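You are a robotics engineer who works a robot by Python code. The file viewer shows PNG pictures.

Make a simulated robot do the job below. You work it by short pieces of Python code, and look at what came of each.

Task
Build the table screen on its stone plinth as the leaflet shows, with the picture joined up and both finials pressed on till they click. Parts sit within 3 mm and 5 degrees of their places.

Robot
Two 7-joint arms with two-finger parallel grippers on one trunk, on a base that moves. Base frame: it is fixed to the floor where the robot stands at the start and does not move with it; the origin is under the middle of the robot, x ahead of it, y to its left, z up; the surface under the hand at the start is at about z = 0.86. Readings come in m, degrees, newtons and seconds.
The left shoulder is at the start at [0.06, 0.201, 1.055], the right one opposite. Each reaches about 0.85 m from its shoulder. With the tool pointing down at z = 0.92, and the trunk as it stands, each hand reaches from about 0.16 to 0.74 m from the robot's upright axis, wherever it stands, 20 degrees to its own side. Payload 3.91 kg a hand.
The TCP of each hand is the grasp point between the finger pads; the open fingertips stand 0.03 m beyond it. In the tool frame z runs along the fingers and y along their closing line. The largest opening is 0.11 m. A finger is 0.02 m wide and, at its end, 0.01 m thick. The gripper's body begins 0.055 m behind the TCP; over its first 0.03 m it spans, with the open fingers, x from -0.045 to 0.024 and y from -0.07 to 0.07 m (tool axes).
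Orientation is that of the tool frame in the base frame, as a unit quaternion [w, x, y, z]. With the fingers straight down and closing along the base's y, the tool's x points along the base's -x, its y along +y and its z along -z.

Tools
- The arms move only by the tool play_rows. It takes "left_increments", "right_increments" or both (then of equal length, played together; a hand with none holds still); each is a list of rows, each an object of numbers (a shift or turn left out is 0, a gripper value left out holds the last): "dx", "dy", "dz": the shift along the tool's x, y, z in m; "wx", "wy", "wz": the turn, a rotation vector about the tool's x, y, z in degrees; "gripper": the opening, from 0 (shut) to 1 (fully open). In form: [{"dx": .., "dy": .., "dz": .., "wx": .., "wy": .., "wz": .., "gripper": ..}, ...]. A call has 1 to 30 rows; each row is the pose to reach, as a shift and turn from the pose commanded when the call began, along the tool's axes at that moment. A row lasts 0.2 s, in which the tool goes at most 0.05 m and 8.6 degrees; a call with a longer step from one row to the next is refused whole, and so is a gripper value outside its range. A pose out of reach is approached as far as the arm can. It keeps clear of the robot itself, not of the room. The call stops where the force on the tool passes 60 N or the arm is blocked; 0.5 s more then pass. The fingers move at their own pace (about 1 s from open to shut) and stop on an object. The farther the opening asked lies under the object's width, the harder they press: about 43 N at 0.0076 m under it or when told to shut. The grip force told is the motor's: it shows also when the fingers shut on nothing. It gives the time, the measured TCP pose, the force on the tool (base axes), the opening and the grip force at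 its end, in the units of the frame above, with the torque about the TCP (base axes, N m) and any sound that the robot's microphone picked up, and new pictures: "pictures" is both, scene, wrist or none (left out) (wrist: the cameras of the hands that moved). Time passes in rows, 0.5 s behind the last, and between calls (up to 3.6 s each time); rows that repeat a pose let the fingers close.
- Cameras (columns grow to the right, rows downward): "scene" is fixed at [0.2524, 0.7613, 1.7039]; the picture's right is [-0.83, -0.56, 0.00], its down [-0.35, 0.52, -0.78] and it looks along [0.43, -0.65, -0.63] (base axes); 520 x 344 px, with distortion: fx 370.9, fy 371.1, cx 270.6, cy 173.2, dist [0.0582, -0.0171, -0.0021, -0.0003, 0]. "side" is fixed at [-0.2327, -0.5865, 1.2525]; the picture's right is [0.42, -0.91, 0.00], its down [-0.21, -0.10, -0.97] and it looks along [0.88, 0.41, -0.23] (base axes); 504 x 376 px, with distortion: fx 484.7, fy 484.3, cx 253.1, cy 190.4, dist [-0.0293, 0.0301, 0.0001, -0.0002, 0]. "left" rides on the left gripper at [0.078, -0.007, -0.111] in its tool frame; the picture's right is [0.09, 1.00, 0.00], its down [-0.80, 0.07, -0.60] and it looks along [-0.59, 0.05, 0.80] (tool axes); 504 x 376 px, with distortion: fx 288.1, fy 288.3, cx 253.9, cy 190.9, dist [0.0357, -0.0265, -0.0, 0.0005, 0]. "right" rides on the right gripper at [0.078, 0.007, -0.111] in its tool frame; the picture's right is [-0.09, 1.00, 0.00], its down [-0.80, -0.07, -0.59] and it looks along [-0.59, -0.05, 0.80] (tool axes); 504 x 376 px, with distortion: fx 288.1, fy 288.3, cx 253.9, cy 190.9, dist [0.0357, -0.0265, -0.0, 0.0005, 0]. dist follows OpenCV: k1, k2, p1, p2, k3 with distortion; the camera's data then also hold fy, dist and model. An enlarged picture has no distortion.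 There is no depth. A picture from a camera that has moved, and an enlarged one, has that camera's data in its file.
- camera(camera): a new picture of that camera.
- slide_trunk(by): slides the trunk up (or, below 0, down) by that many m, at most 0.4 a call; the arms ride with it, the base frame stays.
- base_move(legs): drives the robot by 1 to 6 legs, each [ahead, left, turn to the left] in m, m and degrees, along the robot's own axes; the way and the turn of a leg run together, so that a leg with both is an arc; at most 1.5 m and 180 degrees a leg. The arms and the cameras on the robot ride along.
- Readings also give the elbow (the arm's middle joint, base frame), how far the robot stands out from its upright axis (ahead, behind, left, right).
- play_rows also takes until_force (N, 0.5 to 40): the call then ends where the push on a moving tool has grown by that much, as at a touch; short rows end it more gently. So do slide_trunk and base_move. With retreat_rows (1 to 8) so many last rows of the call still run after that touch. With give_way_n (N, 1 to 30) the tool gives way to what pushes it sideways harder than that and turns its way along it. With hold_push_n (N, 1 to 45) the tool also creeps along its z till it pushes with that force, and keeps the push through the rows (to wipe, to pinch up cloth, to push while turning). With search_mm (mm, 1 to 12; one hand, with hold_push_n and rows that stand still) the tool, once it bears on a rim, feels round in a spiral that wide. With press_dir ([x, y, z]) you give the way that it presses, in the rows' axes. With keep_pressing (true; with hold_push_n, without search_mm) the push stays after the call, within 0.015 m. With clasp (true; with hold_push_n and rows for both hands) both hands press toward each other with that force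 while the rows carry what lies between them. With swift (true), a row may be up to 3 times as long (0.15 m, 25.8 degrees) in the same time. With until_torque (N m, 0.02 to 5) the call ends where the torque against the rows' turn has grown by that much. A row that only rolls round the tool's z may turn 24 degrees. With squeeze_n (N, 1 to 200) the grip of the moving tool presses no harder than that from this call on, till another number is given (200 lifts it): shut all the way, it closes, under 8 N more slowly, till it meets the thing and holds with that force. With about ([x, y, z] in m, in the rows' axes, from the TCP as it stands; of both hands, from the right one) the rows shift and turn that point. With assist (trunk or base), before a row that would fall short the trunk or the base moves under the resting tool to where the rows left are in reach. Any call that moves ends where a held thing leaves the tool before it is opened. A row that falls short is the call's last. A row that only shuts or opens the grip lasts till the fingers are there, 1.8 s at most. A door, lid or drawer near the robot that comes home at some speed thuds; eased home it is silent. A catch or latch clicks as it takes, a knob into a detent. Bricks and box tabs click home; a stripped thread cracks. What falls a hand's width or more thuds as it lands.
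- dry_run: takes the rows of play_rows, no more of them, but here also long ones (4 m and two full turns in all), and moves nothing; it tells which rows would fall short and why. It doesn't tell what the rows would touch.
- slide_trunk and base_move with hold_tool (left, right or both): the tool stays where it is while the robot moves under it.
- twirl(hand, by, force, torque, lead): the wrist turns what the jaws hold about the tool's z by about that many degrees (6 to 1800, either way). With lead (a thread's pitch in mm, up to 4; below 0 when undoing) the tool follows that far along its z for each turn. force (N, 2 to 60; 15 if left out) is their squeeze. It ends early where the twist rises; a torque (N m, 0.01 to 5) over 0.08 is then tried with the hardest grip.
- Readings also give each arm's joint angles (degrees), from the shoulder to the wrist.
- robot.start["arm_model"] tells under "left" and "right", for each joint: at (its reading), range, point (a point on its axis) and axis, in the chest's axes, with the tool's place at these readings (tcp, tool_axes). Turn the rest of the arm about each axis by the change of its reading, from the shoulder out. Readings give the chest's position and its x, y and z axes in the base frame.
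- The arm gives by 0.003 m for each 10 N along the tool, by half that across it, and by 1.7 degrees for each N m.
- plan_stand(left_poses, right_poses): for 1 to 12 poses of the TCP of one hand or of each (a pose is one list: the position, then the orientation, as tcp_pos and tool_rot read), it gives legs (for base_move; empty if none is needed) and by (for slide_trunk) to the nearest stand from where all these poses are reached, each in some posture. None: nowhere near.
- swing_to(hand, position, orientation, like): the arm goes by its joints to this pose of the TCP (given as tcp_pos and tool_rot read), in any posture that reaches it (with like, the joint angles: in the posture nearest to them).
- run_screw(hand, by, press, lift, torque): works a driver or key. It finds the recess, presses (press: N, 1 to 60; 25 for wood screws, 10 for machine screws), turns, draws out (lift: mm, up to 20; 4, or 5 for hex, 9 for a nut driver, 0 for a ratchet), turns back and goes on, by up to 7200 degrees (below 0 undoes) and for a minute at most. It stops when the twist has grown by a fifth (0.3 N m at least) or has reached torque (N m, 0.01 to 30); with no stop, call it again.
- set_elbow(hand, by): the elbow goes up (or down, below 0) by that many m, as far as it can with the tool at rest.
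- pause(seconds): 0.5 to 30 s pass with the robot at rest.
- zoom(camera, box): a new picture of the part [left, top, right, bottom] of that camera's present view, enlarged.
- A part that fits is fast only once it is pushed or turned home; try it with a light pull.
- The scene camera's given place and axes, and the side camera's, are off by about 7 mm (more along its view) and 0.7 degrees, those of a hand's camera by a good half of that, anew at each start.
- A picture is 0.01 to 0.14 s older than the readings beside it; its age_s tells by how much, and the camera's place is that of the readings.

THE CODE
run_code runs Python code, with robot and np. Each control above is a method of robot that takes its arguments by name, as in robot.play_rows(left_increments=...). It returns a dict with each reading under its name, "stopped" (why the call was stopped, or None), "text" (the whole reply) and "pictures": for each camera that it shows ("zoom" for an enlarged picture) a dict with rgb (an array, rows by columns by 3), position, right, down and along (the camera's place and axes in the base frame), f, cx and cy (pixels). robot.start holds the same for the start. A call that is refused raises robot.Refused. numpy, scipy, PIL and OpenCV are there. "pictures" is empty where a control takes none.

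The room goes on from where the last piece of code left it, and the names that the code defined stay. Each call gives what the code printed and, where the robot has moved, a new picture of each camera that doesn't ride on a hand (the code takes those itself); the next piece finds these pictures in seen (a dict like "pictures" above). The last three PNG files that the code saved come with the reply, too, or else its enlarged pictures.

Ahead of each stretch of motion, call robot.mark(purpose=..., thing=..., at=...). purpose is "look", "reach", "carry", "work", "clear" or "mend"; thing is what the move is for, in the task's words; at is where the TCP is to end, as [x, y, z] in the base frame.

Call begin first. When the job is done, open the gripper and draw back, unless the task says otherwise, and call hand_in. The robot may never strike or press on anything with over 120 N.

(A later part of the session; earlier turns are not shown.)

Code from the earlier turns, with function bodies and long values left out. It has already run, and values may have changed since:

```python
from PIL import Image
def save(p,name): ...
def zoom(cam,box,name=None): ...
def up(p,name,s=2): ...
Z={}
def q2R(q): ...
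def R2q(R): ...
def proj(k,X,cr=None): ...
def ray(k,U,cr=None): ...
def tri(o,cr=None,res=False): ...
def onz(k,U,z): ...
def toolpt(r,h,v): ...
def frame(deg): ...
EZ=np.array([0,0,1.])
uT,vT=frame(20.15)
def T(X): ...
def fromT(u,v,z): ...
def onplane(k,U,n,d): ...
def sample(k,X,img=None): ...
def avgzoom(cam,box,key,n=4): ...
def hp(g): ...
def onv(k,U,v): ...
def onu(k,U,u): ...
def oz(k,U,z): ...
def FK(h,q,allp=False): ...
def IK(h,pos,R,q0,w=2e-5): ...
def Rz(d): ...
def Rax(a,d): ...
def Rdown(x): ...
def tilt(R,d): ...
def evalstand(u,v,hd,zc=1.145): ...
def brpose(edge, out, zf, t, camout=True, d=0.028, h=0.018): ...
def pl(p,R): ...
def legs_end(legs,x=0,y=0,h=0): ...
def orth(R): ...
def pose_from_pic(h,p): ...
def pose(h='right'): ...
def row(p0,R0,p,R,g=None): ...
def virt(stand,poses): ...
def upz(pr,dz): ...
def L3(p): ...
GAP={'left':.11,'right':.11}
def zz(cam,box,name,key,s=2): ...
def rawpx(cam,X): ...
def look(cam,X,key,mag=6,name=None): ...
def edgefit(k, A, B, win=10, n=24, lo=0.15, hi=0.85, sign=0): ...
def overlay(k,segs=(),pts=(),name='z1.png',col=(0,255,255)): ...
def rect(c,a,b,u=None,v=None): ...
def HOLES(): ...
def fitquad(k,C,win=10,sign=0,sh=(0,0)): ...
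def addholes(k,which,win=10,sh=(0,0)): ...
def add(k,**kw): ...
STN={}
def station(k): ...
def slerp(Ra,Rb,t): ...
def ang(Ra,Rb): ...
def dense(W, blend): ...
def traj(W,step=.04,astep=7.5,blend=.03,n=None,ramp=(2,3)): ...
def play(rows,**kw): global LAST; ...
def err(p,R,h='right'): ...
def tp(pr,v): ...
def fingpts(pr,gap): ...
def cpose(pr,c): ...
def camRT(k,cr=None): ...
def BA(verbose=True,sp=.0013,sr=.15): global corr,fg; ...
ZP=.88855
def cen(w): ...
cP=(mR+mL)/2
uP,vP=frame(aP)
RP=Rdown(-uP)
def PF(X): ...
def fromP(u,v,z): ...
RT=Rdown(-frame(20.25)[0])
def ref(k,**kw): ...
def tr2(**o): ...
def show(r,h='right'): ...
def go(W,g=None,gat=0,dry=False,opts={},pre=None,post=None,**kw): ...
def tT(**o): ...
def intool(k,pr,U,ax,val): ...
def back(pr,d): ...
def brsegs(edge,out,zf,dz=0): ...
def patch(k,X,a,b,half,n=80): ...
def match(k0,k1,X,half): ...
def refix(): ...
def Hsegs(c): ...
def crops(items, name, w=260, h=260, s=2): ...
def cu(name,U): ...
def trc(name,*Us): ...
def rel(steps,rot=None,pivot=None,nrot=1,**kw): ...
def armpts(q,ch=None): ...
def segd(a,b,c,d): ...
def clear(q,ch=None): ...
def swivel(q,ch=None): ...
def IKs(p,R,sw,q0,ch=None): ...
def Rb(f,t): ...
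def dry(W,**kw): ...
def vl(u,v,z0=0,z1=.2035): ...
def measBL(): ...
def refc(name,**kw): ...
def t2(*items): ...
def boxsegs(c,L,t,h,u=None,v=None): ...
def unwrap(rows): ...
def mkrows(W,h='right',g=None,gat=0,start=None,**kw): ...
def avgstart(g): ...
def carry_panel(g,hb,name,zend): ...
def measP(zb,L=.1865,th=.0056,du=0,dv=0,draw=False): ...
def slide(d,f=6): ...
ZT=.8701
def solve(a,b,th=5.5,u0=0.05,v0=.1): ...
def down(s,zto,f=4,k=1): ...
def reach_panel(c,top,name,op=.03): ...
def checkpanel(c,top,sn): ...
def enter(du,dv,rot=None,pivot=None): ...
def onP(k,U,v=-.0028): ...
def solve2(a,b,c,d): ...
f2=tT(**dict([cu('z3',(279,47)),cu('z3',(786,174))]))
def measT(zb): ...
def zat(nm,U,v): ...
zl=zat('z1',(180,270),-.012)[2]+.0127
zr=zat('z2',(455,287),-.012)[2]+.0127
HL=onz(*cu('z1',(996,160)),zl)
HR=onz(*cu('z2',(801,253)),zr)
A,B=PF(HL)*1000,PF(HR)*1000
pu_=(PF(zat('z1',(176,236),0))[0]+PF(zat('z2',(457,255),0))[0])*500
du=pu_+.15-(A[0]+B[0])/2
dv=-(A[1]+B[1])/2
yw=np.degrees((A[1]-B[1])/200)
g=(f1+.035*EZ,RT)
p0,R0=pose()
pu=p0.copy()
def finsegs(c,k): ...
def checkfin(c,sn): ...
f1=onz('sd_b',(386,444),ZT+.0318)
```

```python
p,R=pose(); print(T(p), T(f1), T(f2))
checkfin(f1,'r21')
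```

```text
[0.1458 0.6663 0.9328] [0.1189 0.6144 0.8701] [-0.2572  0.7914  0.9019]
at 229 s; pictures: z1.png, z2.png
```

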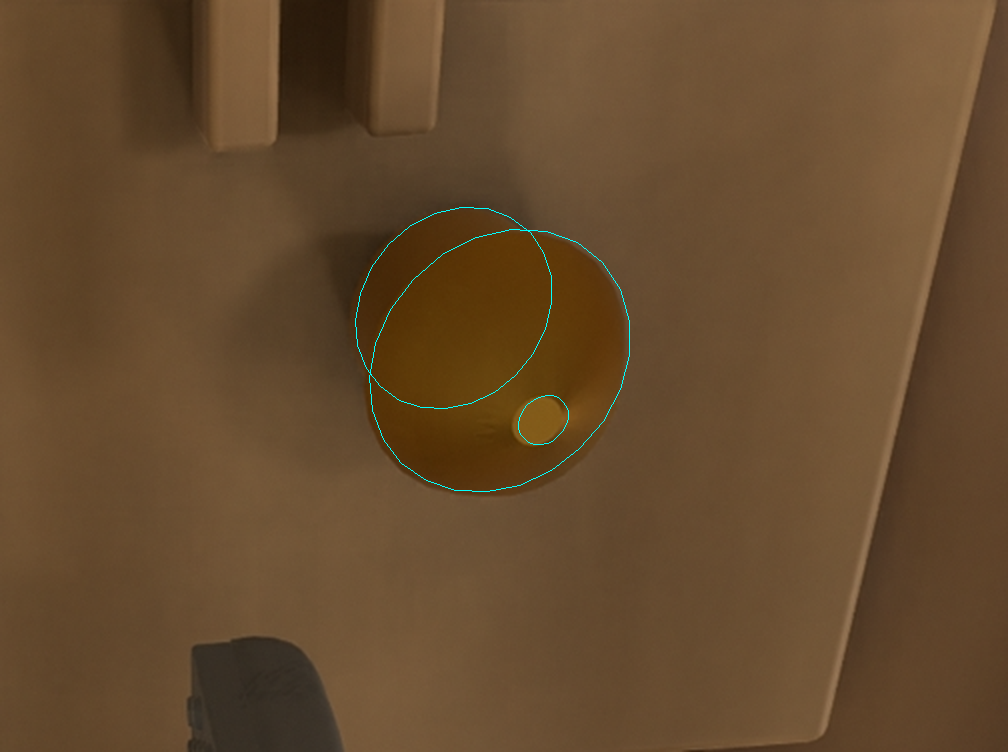

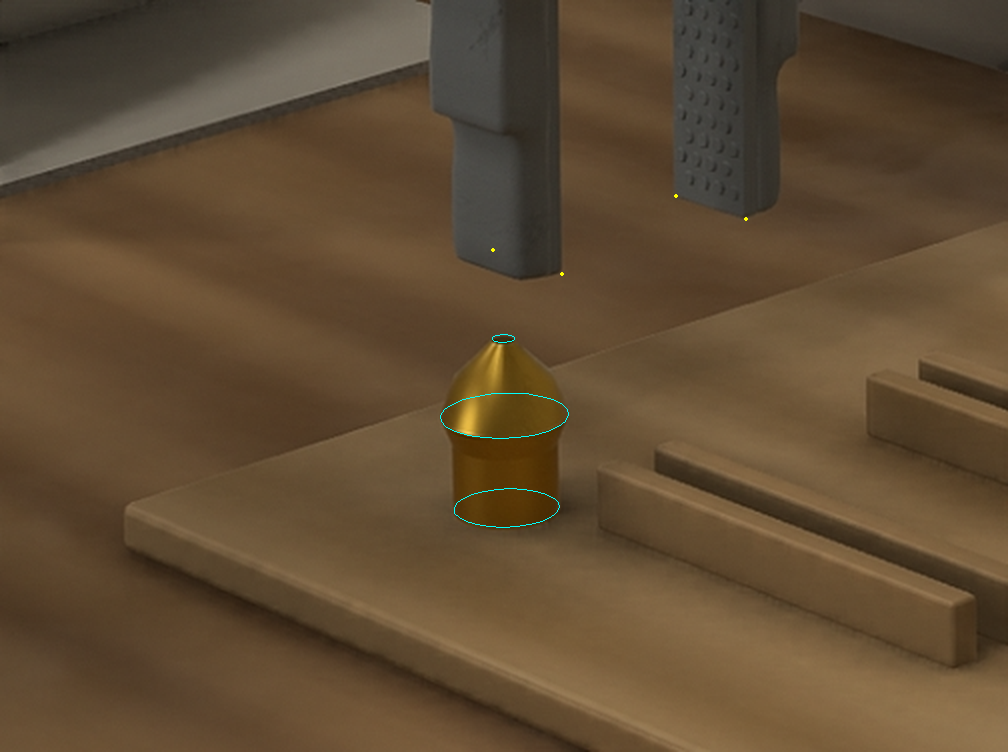

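```python
g=(f1+.035*EZ,RT)
robot.mark(purpose='reach',thing='first finial',at=L3(g[0]))
p0,R0=pose()
go([(p0+.014*EZ,RT),(g[0]+.042*EZ,RT),(g[0],RT)],blend=[.01,.015],step=.018,ramp=(1,3))
checkfin(f1,'r22')
```

```text
t 231.2 stopped None | F [ 0.1 -0.  -0.2] M [-0.01  0.01  0.02] gap 0.0441 grip 0.0 q [33.4, 26.4, -31.2, 117.1, 8.7, 22.4, -91.7] elbow [0.123 0.494 1.395] [-0.585, 0.005]
pose [0.1188 0.6141 0.9038] err mm [-0.13 -0.21 -1.28] deg [-0.13 -0.    0.1 ]
at 231 s; pictures: scene, side, z1.png, z2.png
```

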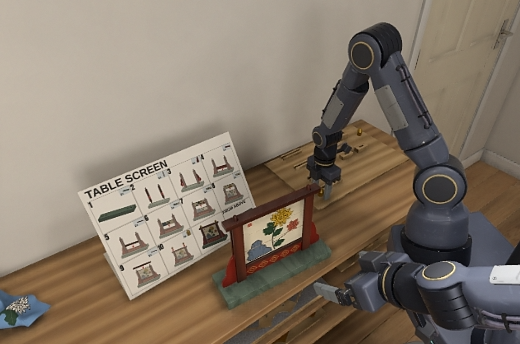

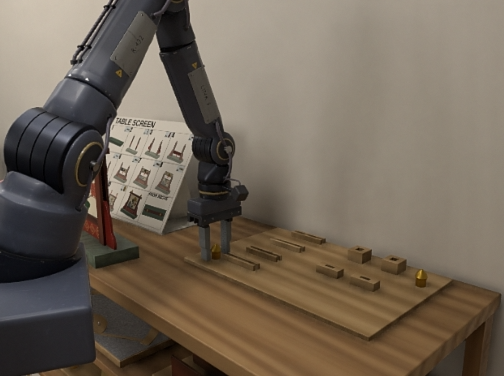

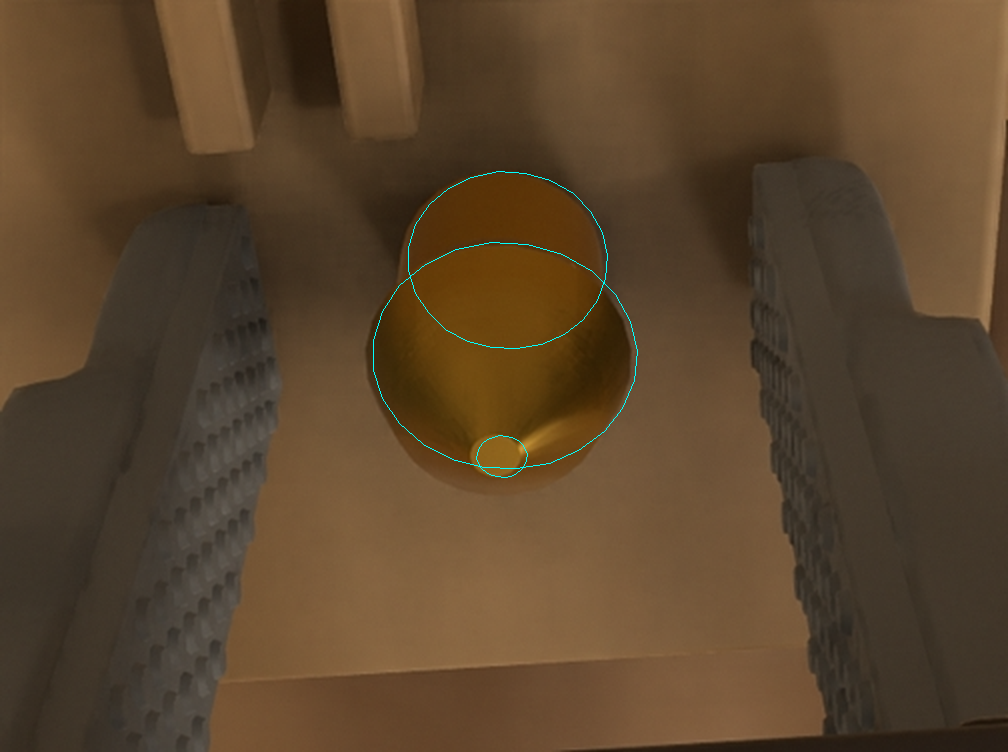

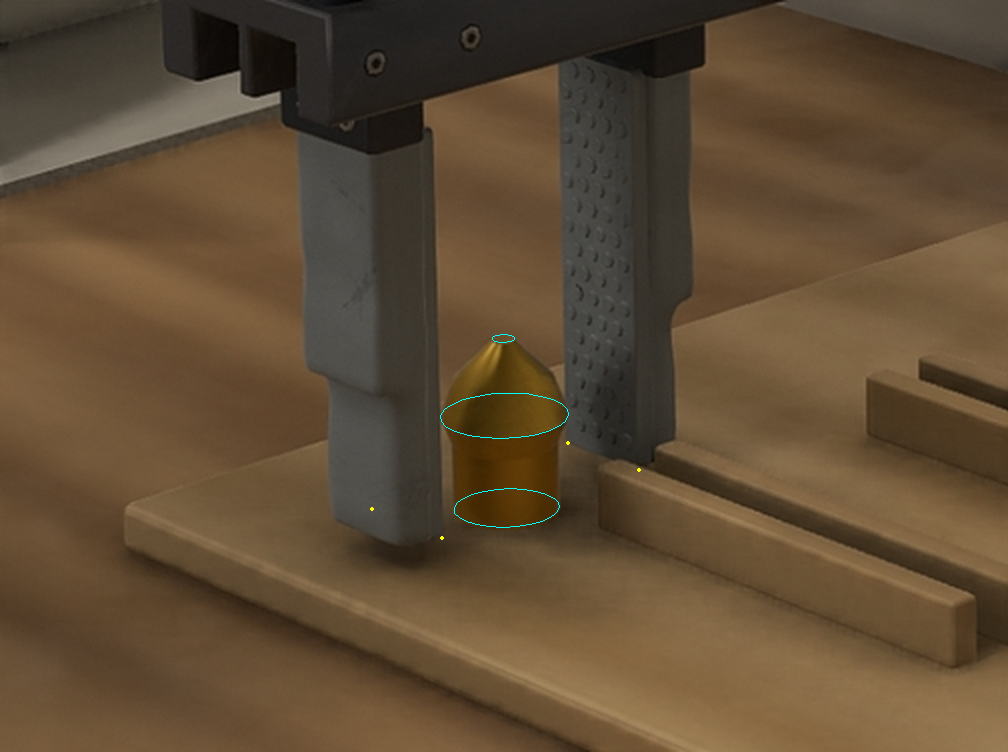

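```python
play([dict(gripper=0)])
checkfin(f1,'r23'); print(T(pose()[0]))
```

```text
t 232.2 stopped None | F [-0.5  0.5  1. ] M [ 0.03  0.02 -0.02] gap 0.021 grip 43.1 q [34.0, 26.3, -30.7, 117.2, 9.0, 22.1, -92.2] elbow [0.119 0.492 1.395] [-0.585, 0.005]
    right_mean force [0.12, -0.1, 0.81]
[0.1195 0.6143 0.9041]
at 232 s; pictures: scene, side, z1.png, z2.png
```

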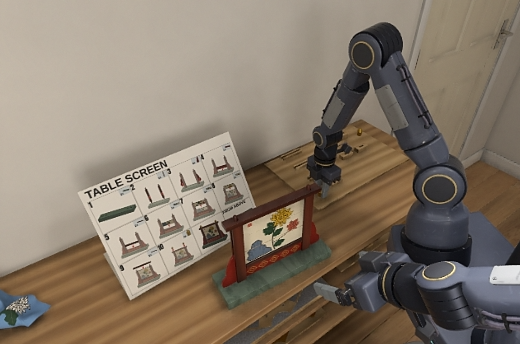

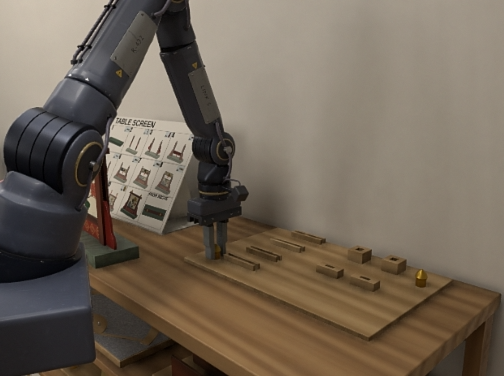

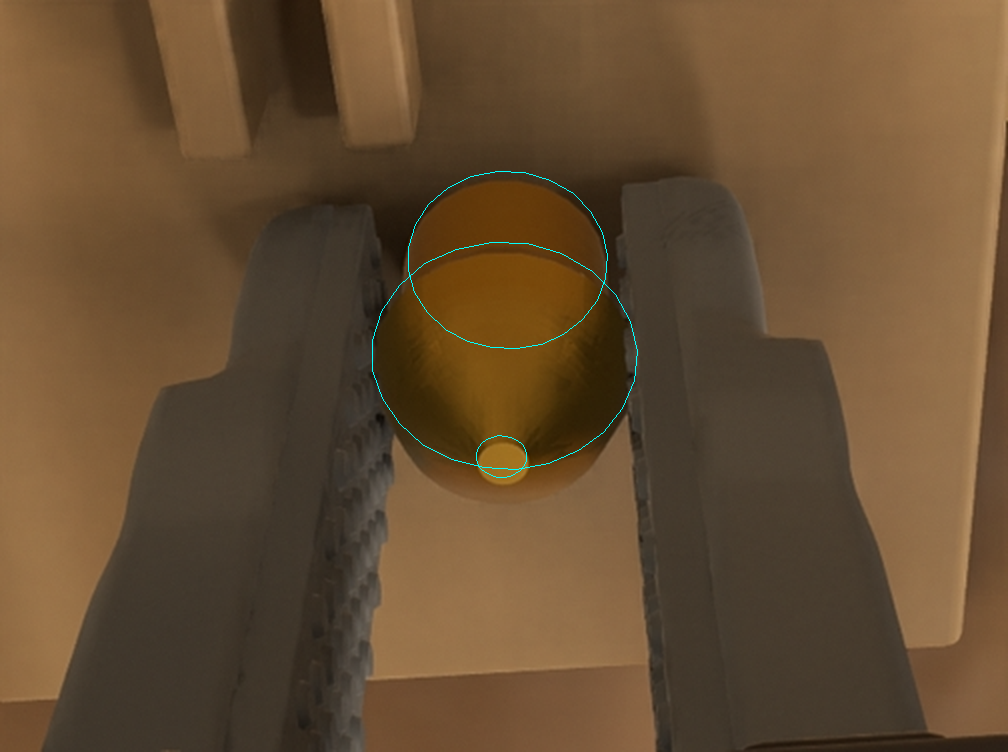

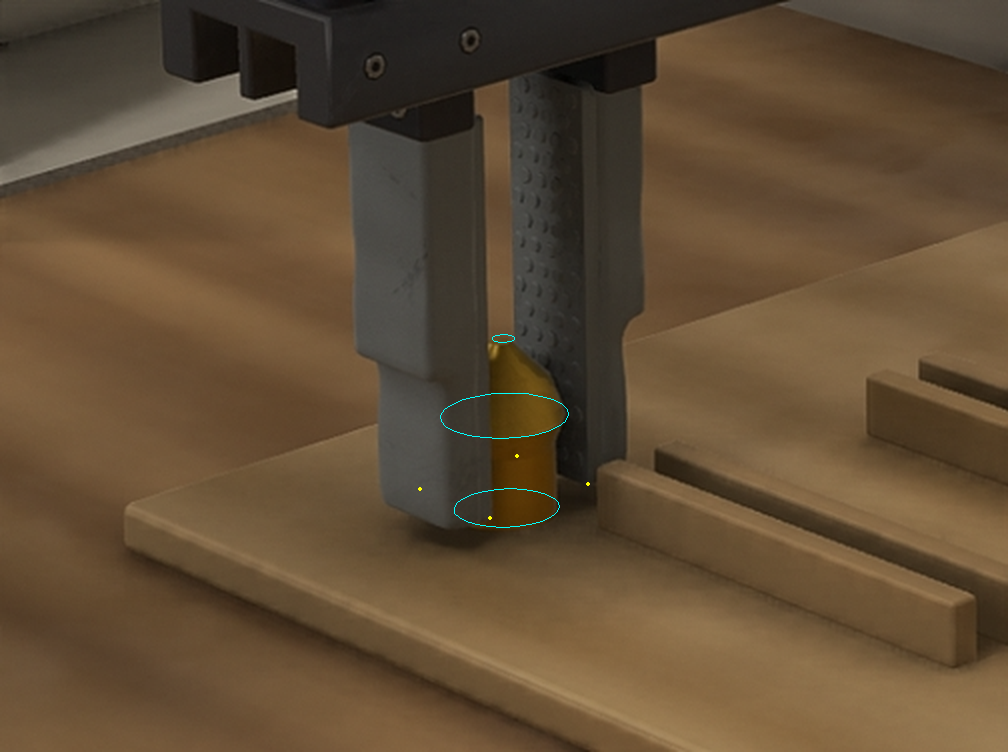

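```python
print(PF(f1),PF(f2))
hb=.034
st=avgstart((f1+.034*EZ,RT))
W=[(st[0]+.12*EZ,st[1]),(fromP(-.17,.07,.262+hb),slerp(st[1],RP,.7)),(fromP(.1,0,.268+hb),RP),(fromP(.1,0,.236+hb),RP)]
rows,tr=mkrows(W,start=st,blend=[.05,.08,.02],ramp=(3,4))
for p,R in tr: print((PF(p)*1000).round(0))
```

```text
[-0.2868  0.166  -0.0184] [-0.6447  0.3774  0.0134]
[-286.  166.   25.]
[-286.  166.   44.]
[-286.  166.   73.]
[-285.  164.  111.]
[-275.  156.  146.]
[-257.  141.  177.]
[-236.  125.  204.]
[-216.  108.  232.]
[-194.   92.  259.]
[-166.   76.  279.]
[-133.   62.  292.]
[-97.  51. 298.]
[-60.  42. 298.]
[-23.  32. 299.]
[ 14.  22. 300.]
[ 50.  13. 301.]
[ 80.   5. 302.]
[ 99.   0. 293.]
[100.   0. 278.]
[100.   0. 270.]
at 232 s; pictures: none, as the robot has not moved
```

```python
robot.mark(purpose='carry',thing='first finial',at=L3(fromP(.1,0,.216+hb)))
go(W,start=st,blend=[.05,.08,.02],ramp=(3,4))
def ring(c,rad,n=24):
    pts=[c+rad*(np.cos(a)*uP+np.sin(a)*vP) for a in np.linspace(0,2*np.pi,n+1)]; return list(zip(pts[:-1],pts[1:]))
def finview(u):
    refix(); p,R=pose(); c=p+R[:,2]*hb; print('finial base by reading',(PF(c)*1000).round(1))
    X=fromP(u,0,.234)
    look('left',X,'lc_a',4); look('scene',X,'sc_a',6)
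    crops([('lc_a',X,[]),('sc_a',X,[])],'z1',300,300,)
    S=ring(c,.0094)+[(fromP(u,0,.216),fromP(u,0,.27))]+ring(fromP(u,0,.2293),.003)
    crops([('lc_a',X,S),('sc_a',X,S)],'z2',300,300,)
    zz('right',[168,110,336,235],'z3.png')
finview(.1)
```

```text
t 236.7 stopped None | F [ 0.6 -0.2 -0.7] M [-0.04 -0.04  0.  ] gap 0.021 grip 42.9 q [-14.0, 32.9, -10.4, 70.6, -14.7, 79.1, -10.6] elbow [0.223 0.403 1.42 ] [-0.585, 0.005]
pose [0.5188 0.4872 1.1581] err mm [-0.75  1.87 -0.41] deg [-0.05 -0.05 -0.04]
left cam 1 refs [ 0.45  0.38 -0.06] [-0.034  0.035 -0.026] res 0.1
finial base by reading [ 99.4   2.  235.6]
Traceback (most recent call last):
  File "code116", line 13, in <module>
    finview(.1)
    ~~~~~~~^^^^
  File "code116", line 12, in finview
    zz('right',[168,110,336,235],'z3.png')
    ~~^^^^^^^^^^^^^^^^^^^^^^^^^^^^^^^^^^^^
TypeError: zz() missing 1 required positional argument: 'key'
at 237 s; pictures: scene, side, z1.png, z2.png
```

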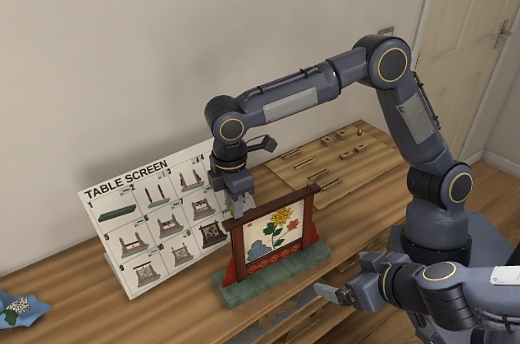

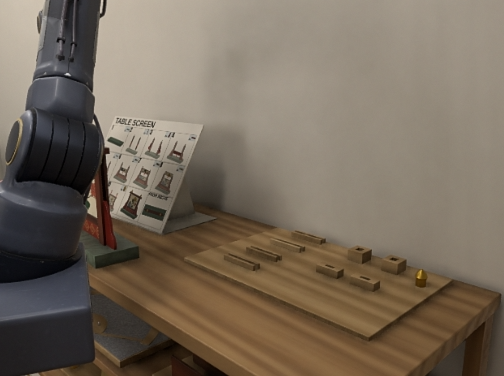

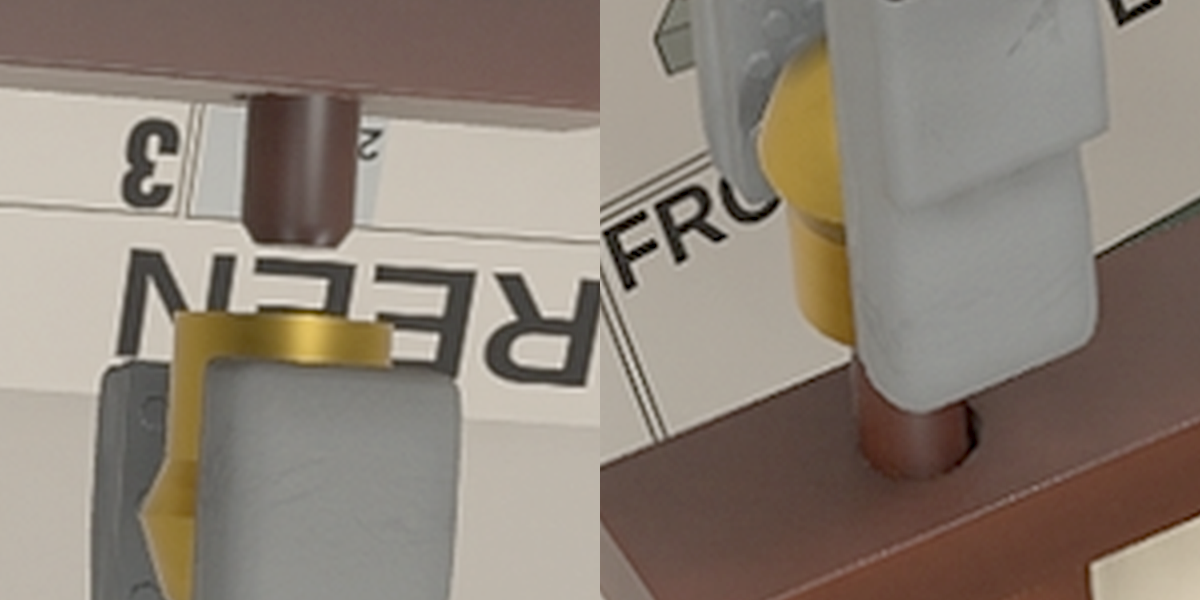

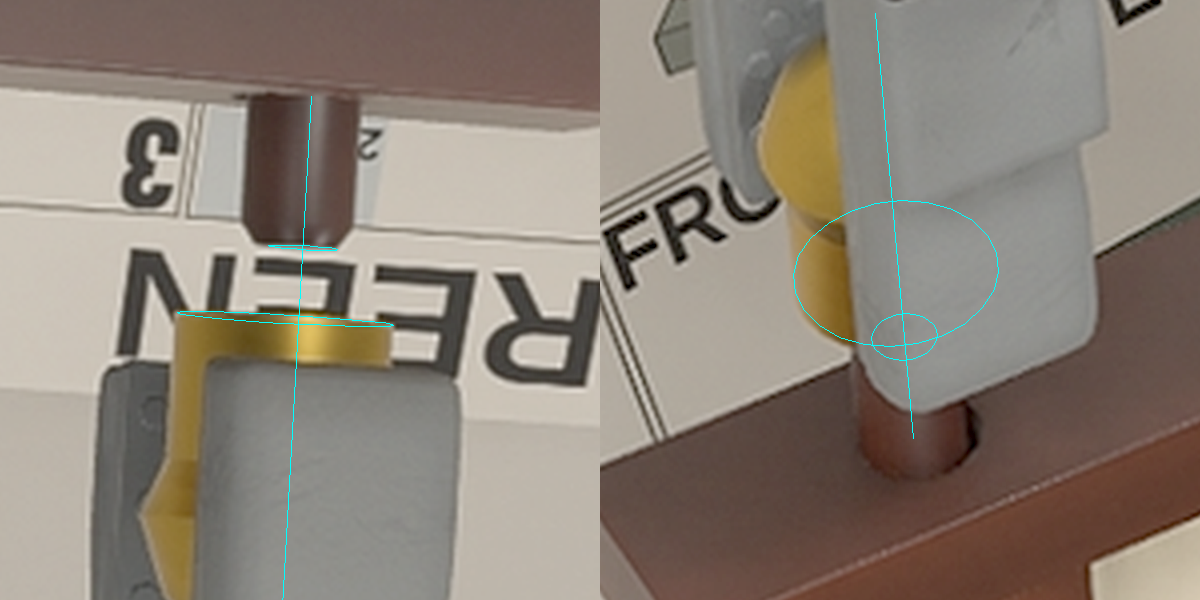

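```python
STN['r24']=pose(); p,R=pose(); c=p+R[:,2]*hb
look('right',c,'r24_a',4)
overlay('r24_a',segs=ring(c,.0094)+ring(fromP(.1,0,.216),.0048)+ring(fromP(.1,0,.2275),.0048)+[(fromP(.05,s*.012,.216),fromP(.13,s*.012,.216)) for s in (-1,1)],name='z1.png')
im=Z['r24_a']['rgb']; Image.fromarray((255*(im/255.)**.55).astype(np.uint8)).resize((1008,752),Image.LANCZOS).save('z2.png')
for k in ('lc_a','sc_a','r24_a'):
    X=fromP(.1,0,.235); print(k,[(proj(k,X+.001*d)-proj(k,X)).round(2) for d in (uP,vP,EZ)])
```

```text
lc_a [array([5.49, 0.39]), array([-1.82,  0.12]), array([-0.33,  5.69])]
sc_a [array([-4.88,  2.03]), array([-2.47, -3.31]), array([-0.35, -3.88])]
r24_a [array([ 1.22, 12.42]), array([-13.99,   1.06]), array([-0.04,  6.75])]
at 237 s; pictures: z1.png, z2.png
```

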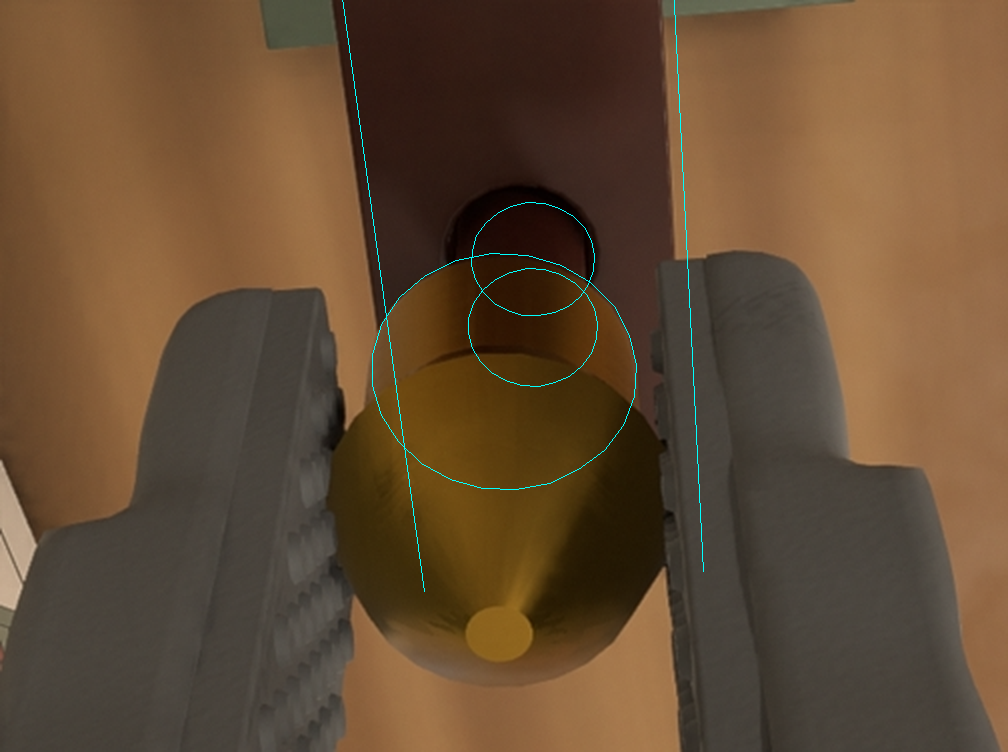

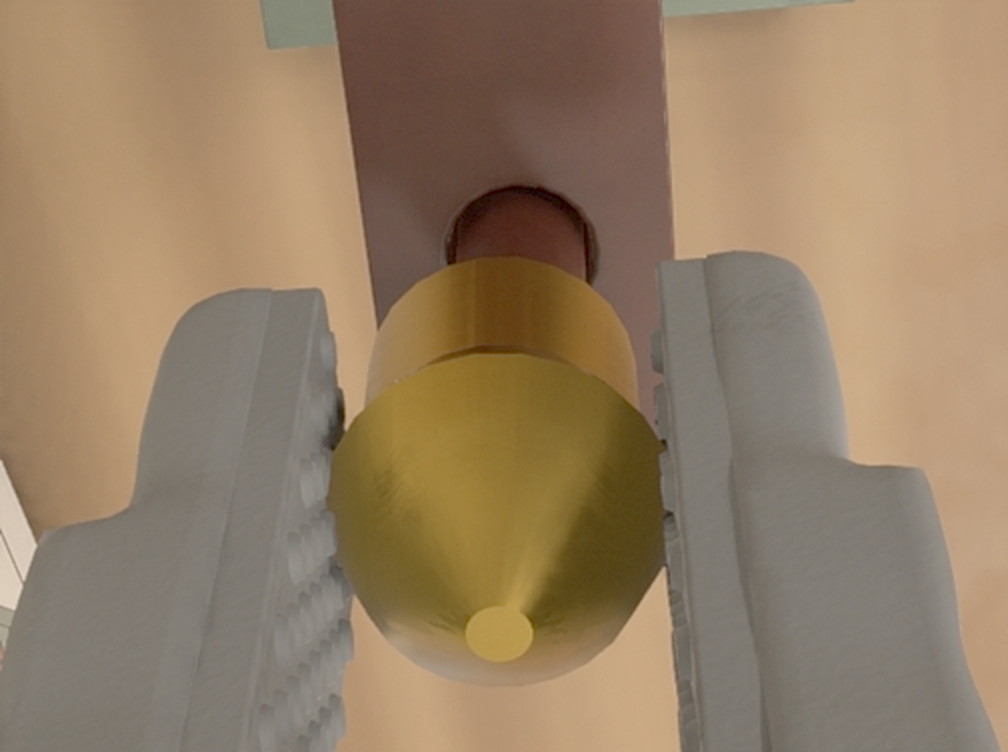

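```python
robot.mark(purpose='work',thing='press first finial on',at=L3(fromP(.1,0,.216+hb)))
r=rel([(.5,-1.25,-z) for z in (2,5,8,11,14,17,20,23)],until_force=8)
print(r['text'][-600:])
def finview(u,sn):
    refix(); p,R=pose(); STN[sn]=(p,R); c=p+R[:,2]*hb; print('finial base by reading',(PF(c)*1000).round(1))
    X=fromP(u,0,.228)
    look('left',X,'lc_a',4); look('scene',X,'sc_a',6)
    crops([('lc_a',X,[]),('sc_a',X,[])],'z1',300,300,)
    S=ring(c,.0094)+[(fromP(u,0,.216),fromP(u,0,.27))]+ring(fromP(u,0,.2293),.003)
    crops([('lc_a',X,S),('sc_a',X,S)],'z2',300,300,)
    look('right',c,sn+'_a',4); im=Z[sn+'_a']['rgb']; Image.fromarray((255*(im/255.)**.55).astype(np.uint8)).resize((1008,752),Image.LANCZOS).save('z3.png')
finview(.1,'r25')
```

```text
t 239.1 stopped stopped in row 8 (right hand): the force on the tool changed by as much as was asked; the commanded pose now lies on the row's line, as far along as the tool got | F [0.2 0.  0. ] M [-0.05  0.03 -0.01] gap 0.021 grip 43.0 q [-13.6, 33.9, -10.4, 72.6, -14.8, 76.1, -10.2] elbow [0.227 0.403 1.42 ] [-0.585, 0.005]
    heard snap
moved [  2.1  -3.3 -18.3] at [101.5  -1.4 251.3]
_joint angles: [-13.6, 33.9, -10.4, 72.6, -14.8, 76.1, -10.2]
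right_elbow: [0.4567, 0.0741, 1.4196]
right joints allow a turn about the tool's z of: [230.0, -180.0]
trunk travel left (down, up): [-0.585, 0.005]
robot x, y, heading: [0.1025, 0.0828, 45.3]
stands out: [0.592, 0.287, 0.387, 0.317]
chest position: [0.1033, 0.0813, 1.1404]
chest axes: [[0.7006, 0.7135, -0.0017], [-0.7135, 0.7006, 0.0001], [0.0012, 0.0011, 1.0]]
heard: snap
stopped in row 8 (right hand): the force on the tool changed by as much as was asked; the commanded pose now lies on the row's line, as far along as the tool got
left cam 1 refs [ 0.47  0.42 -0.07] [-0.038  0.036 -0.027] res 0.1
finial base by reading [101.5  -1.3 217.3]
at 239 s; pictures: scene, side, z1.png, z2.png, z3.png
```

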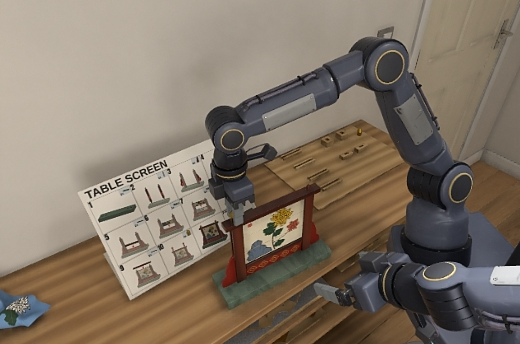

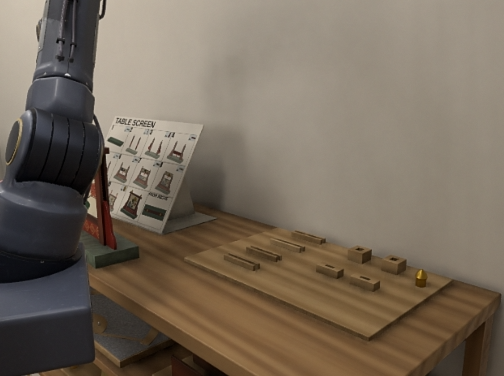

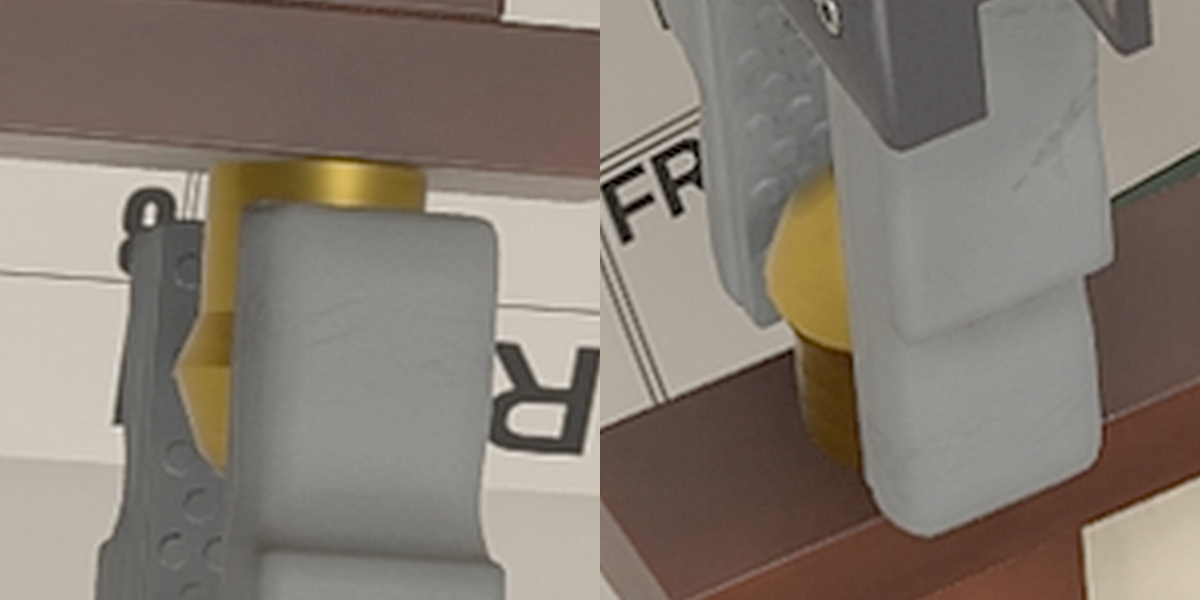

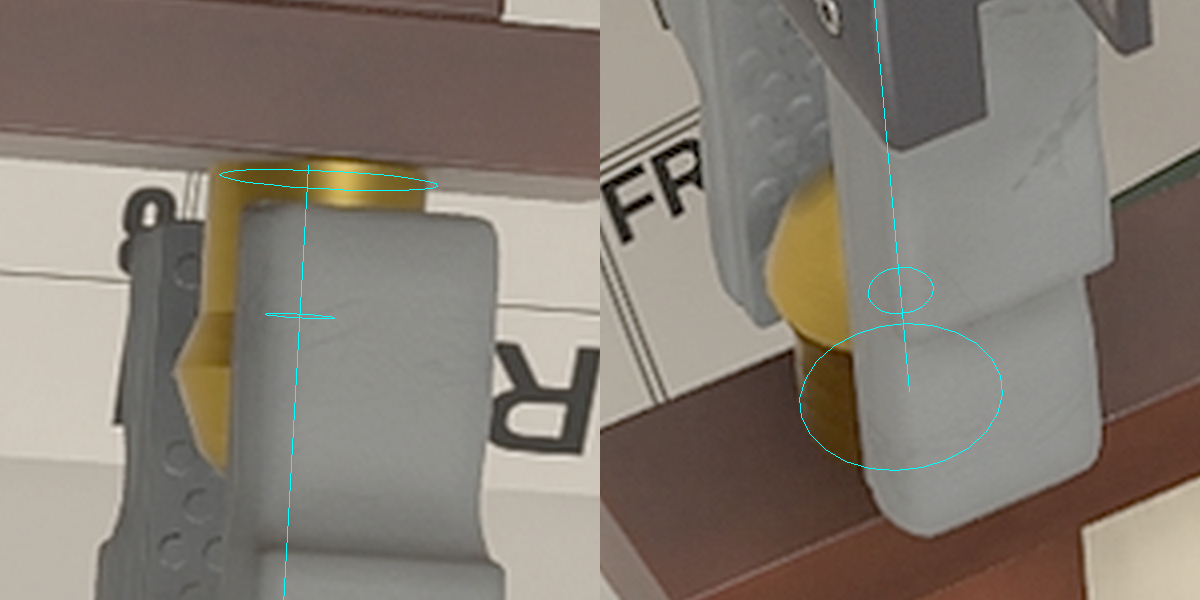

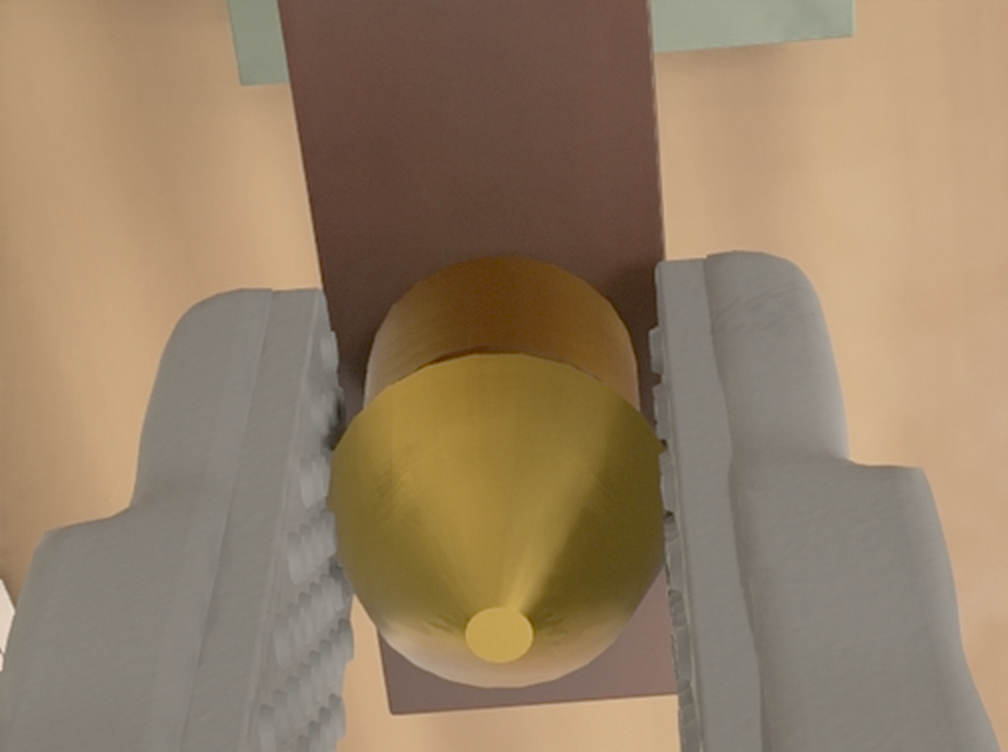

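```python
Z['lc_b0']=dict(Z['lc_a']); look('left',fromP(.1,0,.02),'lc_c0',3)
robot.mark(purpose='work',thing='light pull on first finial',at=L3(pose()[0]+.002*EZ))
r=rel([(0,0,1.2),(0,0,2.4)],until_force=3)
look('left',fromP(.1,0,.228),'lc_b1',4); look('left',fromP(.1,0,.02),'lc_c1',3)
X=fromP(.1,0,.215); S=[(fromP(.07,-.012,z),fromP(.13,-.012,z)) for z in (.216,.204)]
crops([('lc_b0',X,S),('lc_b1',X,S)],'z1',300,300)
X=fromP(.1,0,.02); crops([('lc_c0',X,[]),('lc_c1',X,[])],'z2',300,300)
```

```text
t 239.8 stopped None | F [-0.6 -0.3 -3. ] M [-0.   -0.09 -0.02] gap 0.021 grip 43.0 q [-13.6, 34.0, -10.3, 72.2, -14.7, 76.6, -10.2] elbow [0.227 0.403 1.42 ] [-0.585, 0.005]
moved [0.  1.5 1.1] at [101.6   0.1 252.4]
Traceback (most recent call last):
  File "code119", line 6, in <module>
    crops([('lc_b0',X,S),('lc_b1',X,S)],'z1',300,300)
    ~~~~~^^^^^^^^^^^^^^^^^^^^^^^^^^^^^^^^^^^^^^^^^^^^
  File "code49", line 37, in crops
    c=np.round(proj(k,X)).astype(int); x0,y0=c[0]-w//2,c[1]-h//2
               ~~~~^^^^^
  File "code10", line 18, in proj
    R,t=camRT(k,cr); p=Z[k]
        ~~~~~^^^^^^
  File "code33", line 6, in camRT
    p=Z[k]; cam=CAMOF[k]
                ~~~~~^^^
KeyError: 'lc_b0'
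at 240 s; pictures: scene, side, 1347_zoom.png, 1354_zoom.png, 1357_zoom.png
```

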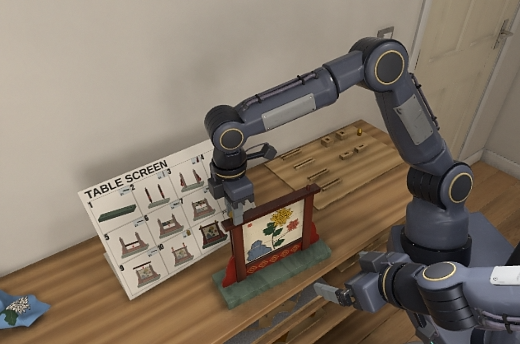

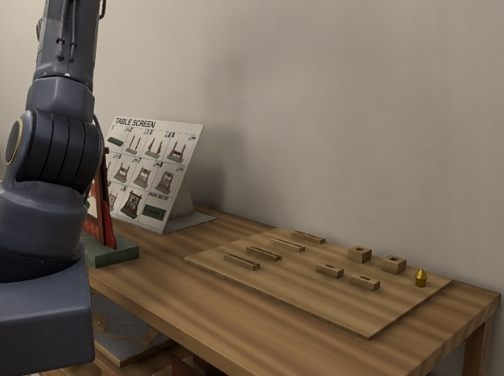

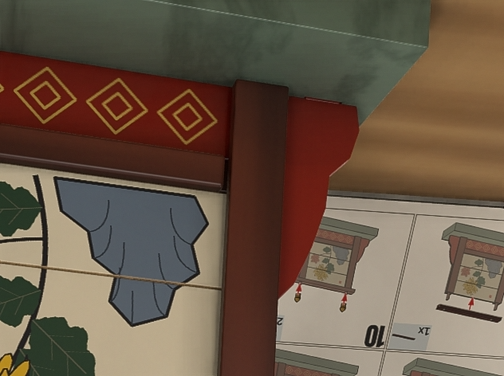

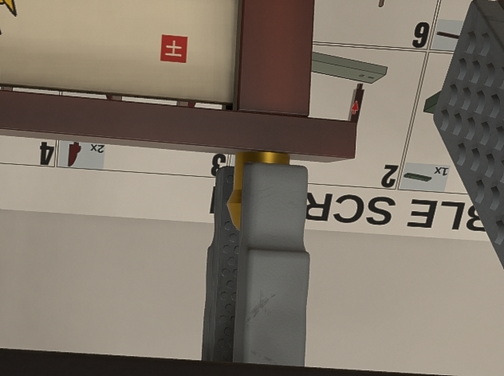

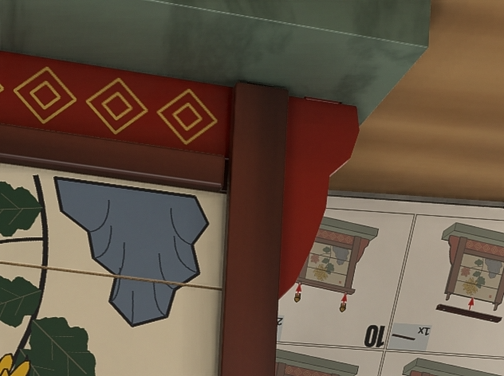

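```python
robot.mark(purpose='work',thing='press first finial and post back home',at=L3(fromP(.1,0,.216+hb)))
r=rel([(-.5,0,-1.5),(-.5,0,-3),(-.5,0,-4.5),(-.5,0,-6)],until_force=9)
look('left',fromP(.1,0,.228),'lc_b2',4); look('left',fromP(.1,0,.02),'lc_c2',3)
X=fromP(.1,0,.215); S=[(fromP(.07,-.012,z),fromP(.13,-.012,z)) for z in (.216,.204)]+[(fromP(.1,0,.216),fromP(.1,0,.27))]
crops([('lc_a',X,S),('lc_b1',X,S),('lc_b2',X,S)],'z1',220,260)
X=fromP(.1,0,.02); crops([('lc_c0',X,[]),('lc_c1',X,[]),('lc_c2',X,[])],'z2',220,260)
c2=f2.copy(); c2[2]=ZT
look('side',c2+.016*EZ,'sd_b',6); look('scene',c2+.016*EZ,'sc_b',6)
crops([('sd_b',c2+.016*EZ,finsegs(c2,'sd_b')),('sc_b',c2+.016*EZ,finsegs(c2,'sc_b'))],'z3',280,280)
```

```text
t 240.9 stopped None | F [-1.   0.5  8. ] M [ 0.08 -0.14  0.  ] gap 0.021 grip 42.6 q [-13.4, 34.1, -10.3, 72.3, -14.7, 76.2, -10.3] elbow [0.23  0.401 1.42 ] [-0.585, 0.005]
moved [-0.7 -0.3 -1. ] at [100.8  -0.2 251.4]
at 241 s; pictures: scene, side, z1.png, z2.png, z3.png
```

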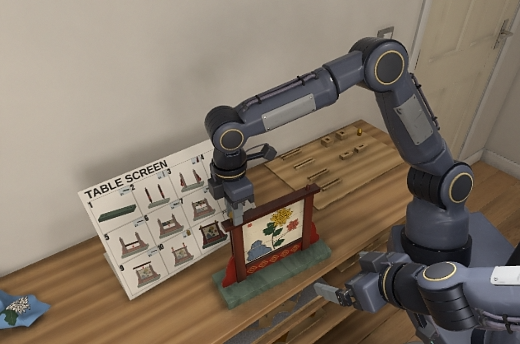

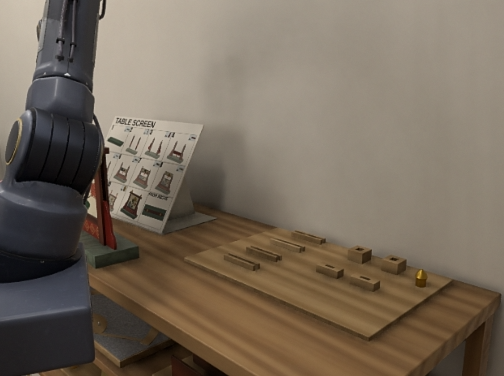

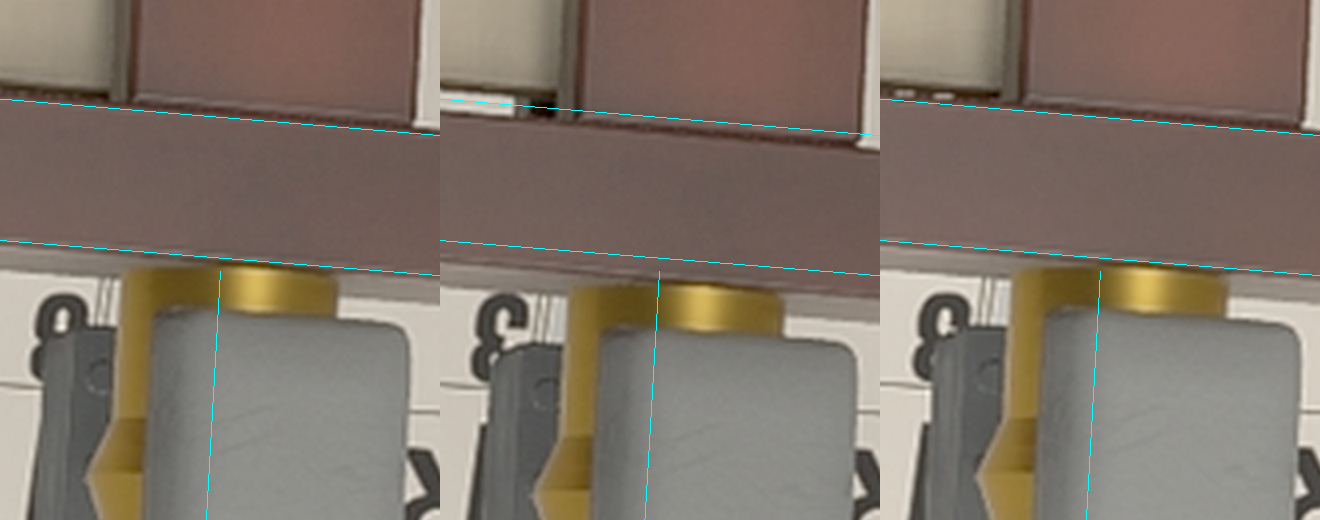

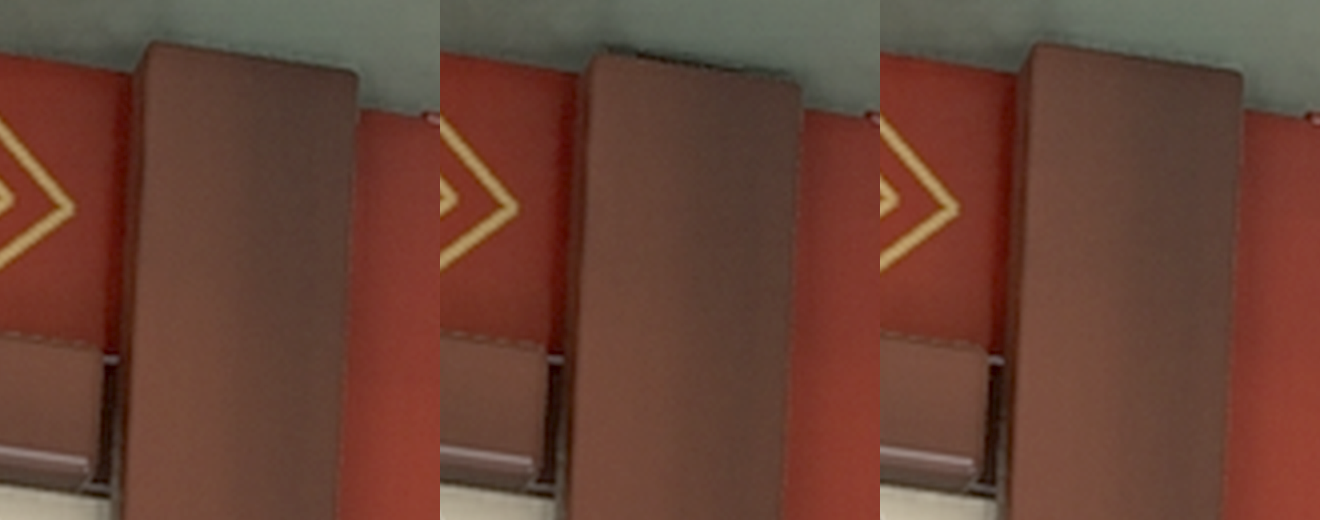

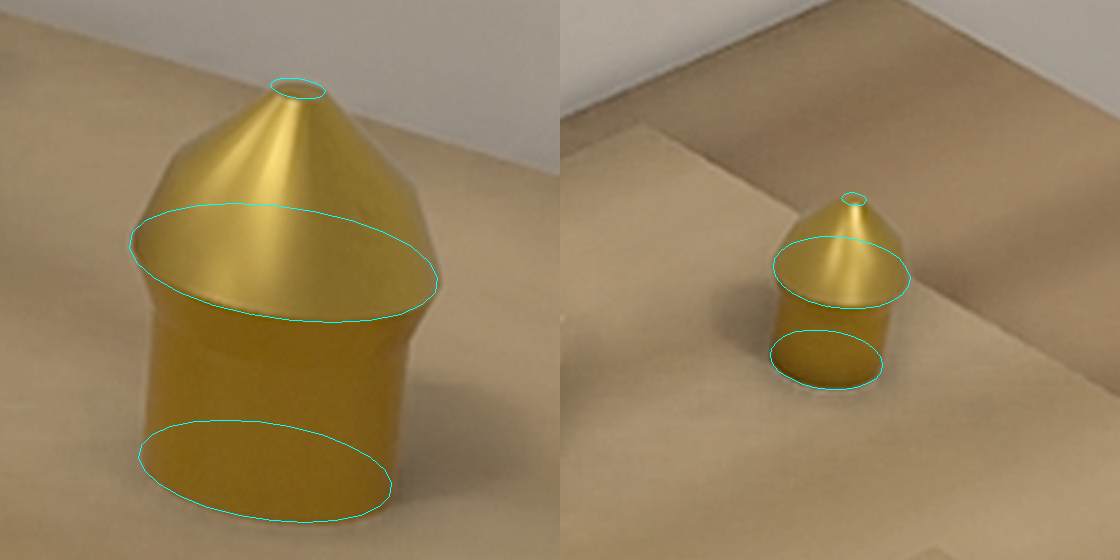

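```python
g=(c2+.035*EZ,RT)
p0,R0=pose(); pu=p0.copy(); pu[2]=ZP+.32
W=[(pu,R0),(fromP(-.13,.11,.31),slerp(R0,RT,.4)),(g[0]+.13*EZ,RT),(g[0]+.04*EZ,RT)]
rows,tr=mkrows(W,blend=[.03,.1,.05],ramp=(1,3))
for p,R in tr: print((PF(p)*1000).round(0),T(p).round(3))
go(W,pre=.044,blend=[.03,.1,.05],ramp=(1,3),dry=True)
go(W+[g],pre=.044,blend=[.03,.1,.05,.01],ramp=(1,3),dry=True)
```

```text
[101.  -0. 271.] [0.52  0.485 1.16 ]
[ 96.   2. 310.] [0.515 0.487 1.198]
[ 63.  18. 318.] [0.481 0.5   1.207]
[ 27.  35. 317.] [0.443 0.513 1.205]
[ -9.  52. 315.] [0.406 0.527 1.204]
[-45.  69. 314.] [0.369 0.541 1.202]
[-80.  87. 311.] [0.332 0.555 1.199]
[-116.  104.  306.] [0.295 0.569 1.195]
[-151.  121.  300.] [0.258 0.583 1.188]
[-185.  139.  292.] [0.222 0.597 1.18 ]
[-219.  157.  282.] [0.187 0.611 1.17 ]
[-253.  174.  271.] [0.151 0.626 1.159]
[-287.  192.  260.] [0.116 0.64  1.149]
[-321.  209.  249.] [0.081 0.654 1.138]
[-355.  227.  239.] [0.045 0.669 1.127]
[-389.  245.  228.] [0.01  0.683 1.116]
[-423.  262.  217.] [-0.026  0.697  1.106]
[-457.  280.  206.] [-0.061  0.712  1.095]
[-491.  297.  195.] [-0.096  0.726  1.084]
[-524.  315.  185.] [-0.132  0.74   1.073]
[-558.  333.  174.] [-0.167  0.755  1.063]
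[-592.  350.  163.] [-0.202  0.769  1.052]
[-625.  367.  148.] [-0.236  0.783  1.037]
[-643.  377.  116.] [-0.256  0.791  1.005]
[-645.  377.   86.] [-0.257  0.791  0.975]
[-645.  377.   66.] [-0.257  0.791  0.955]
[-645.  377.   57.] [-0.257  0.791  0.945]
NOT MOVED 28 rows every row is in reach
NOT MOVED 29 rows every row is in reach
at 241 s; pictures: scene, side
```

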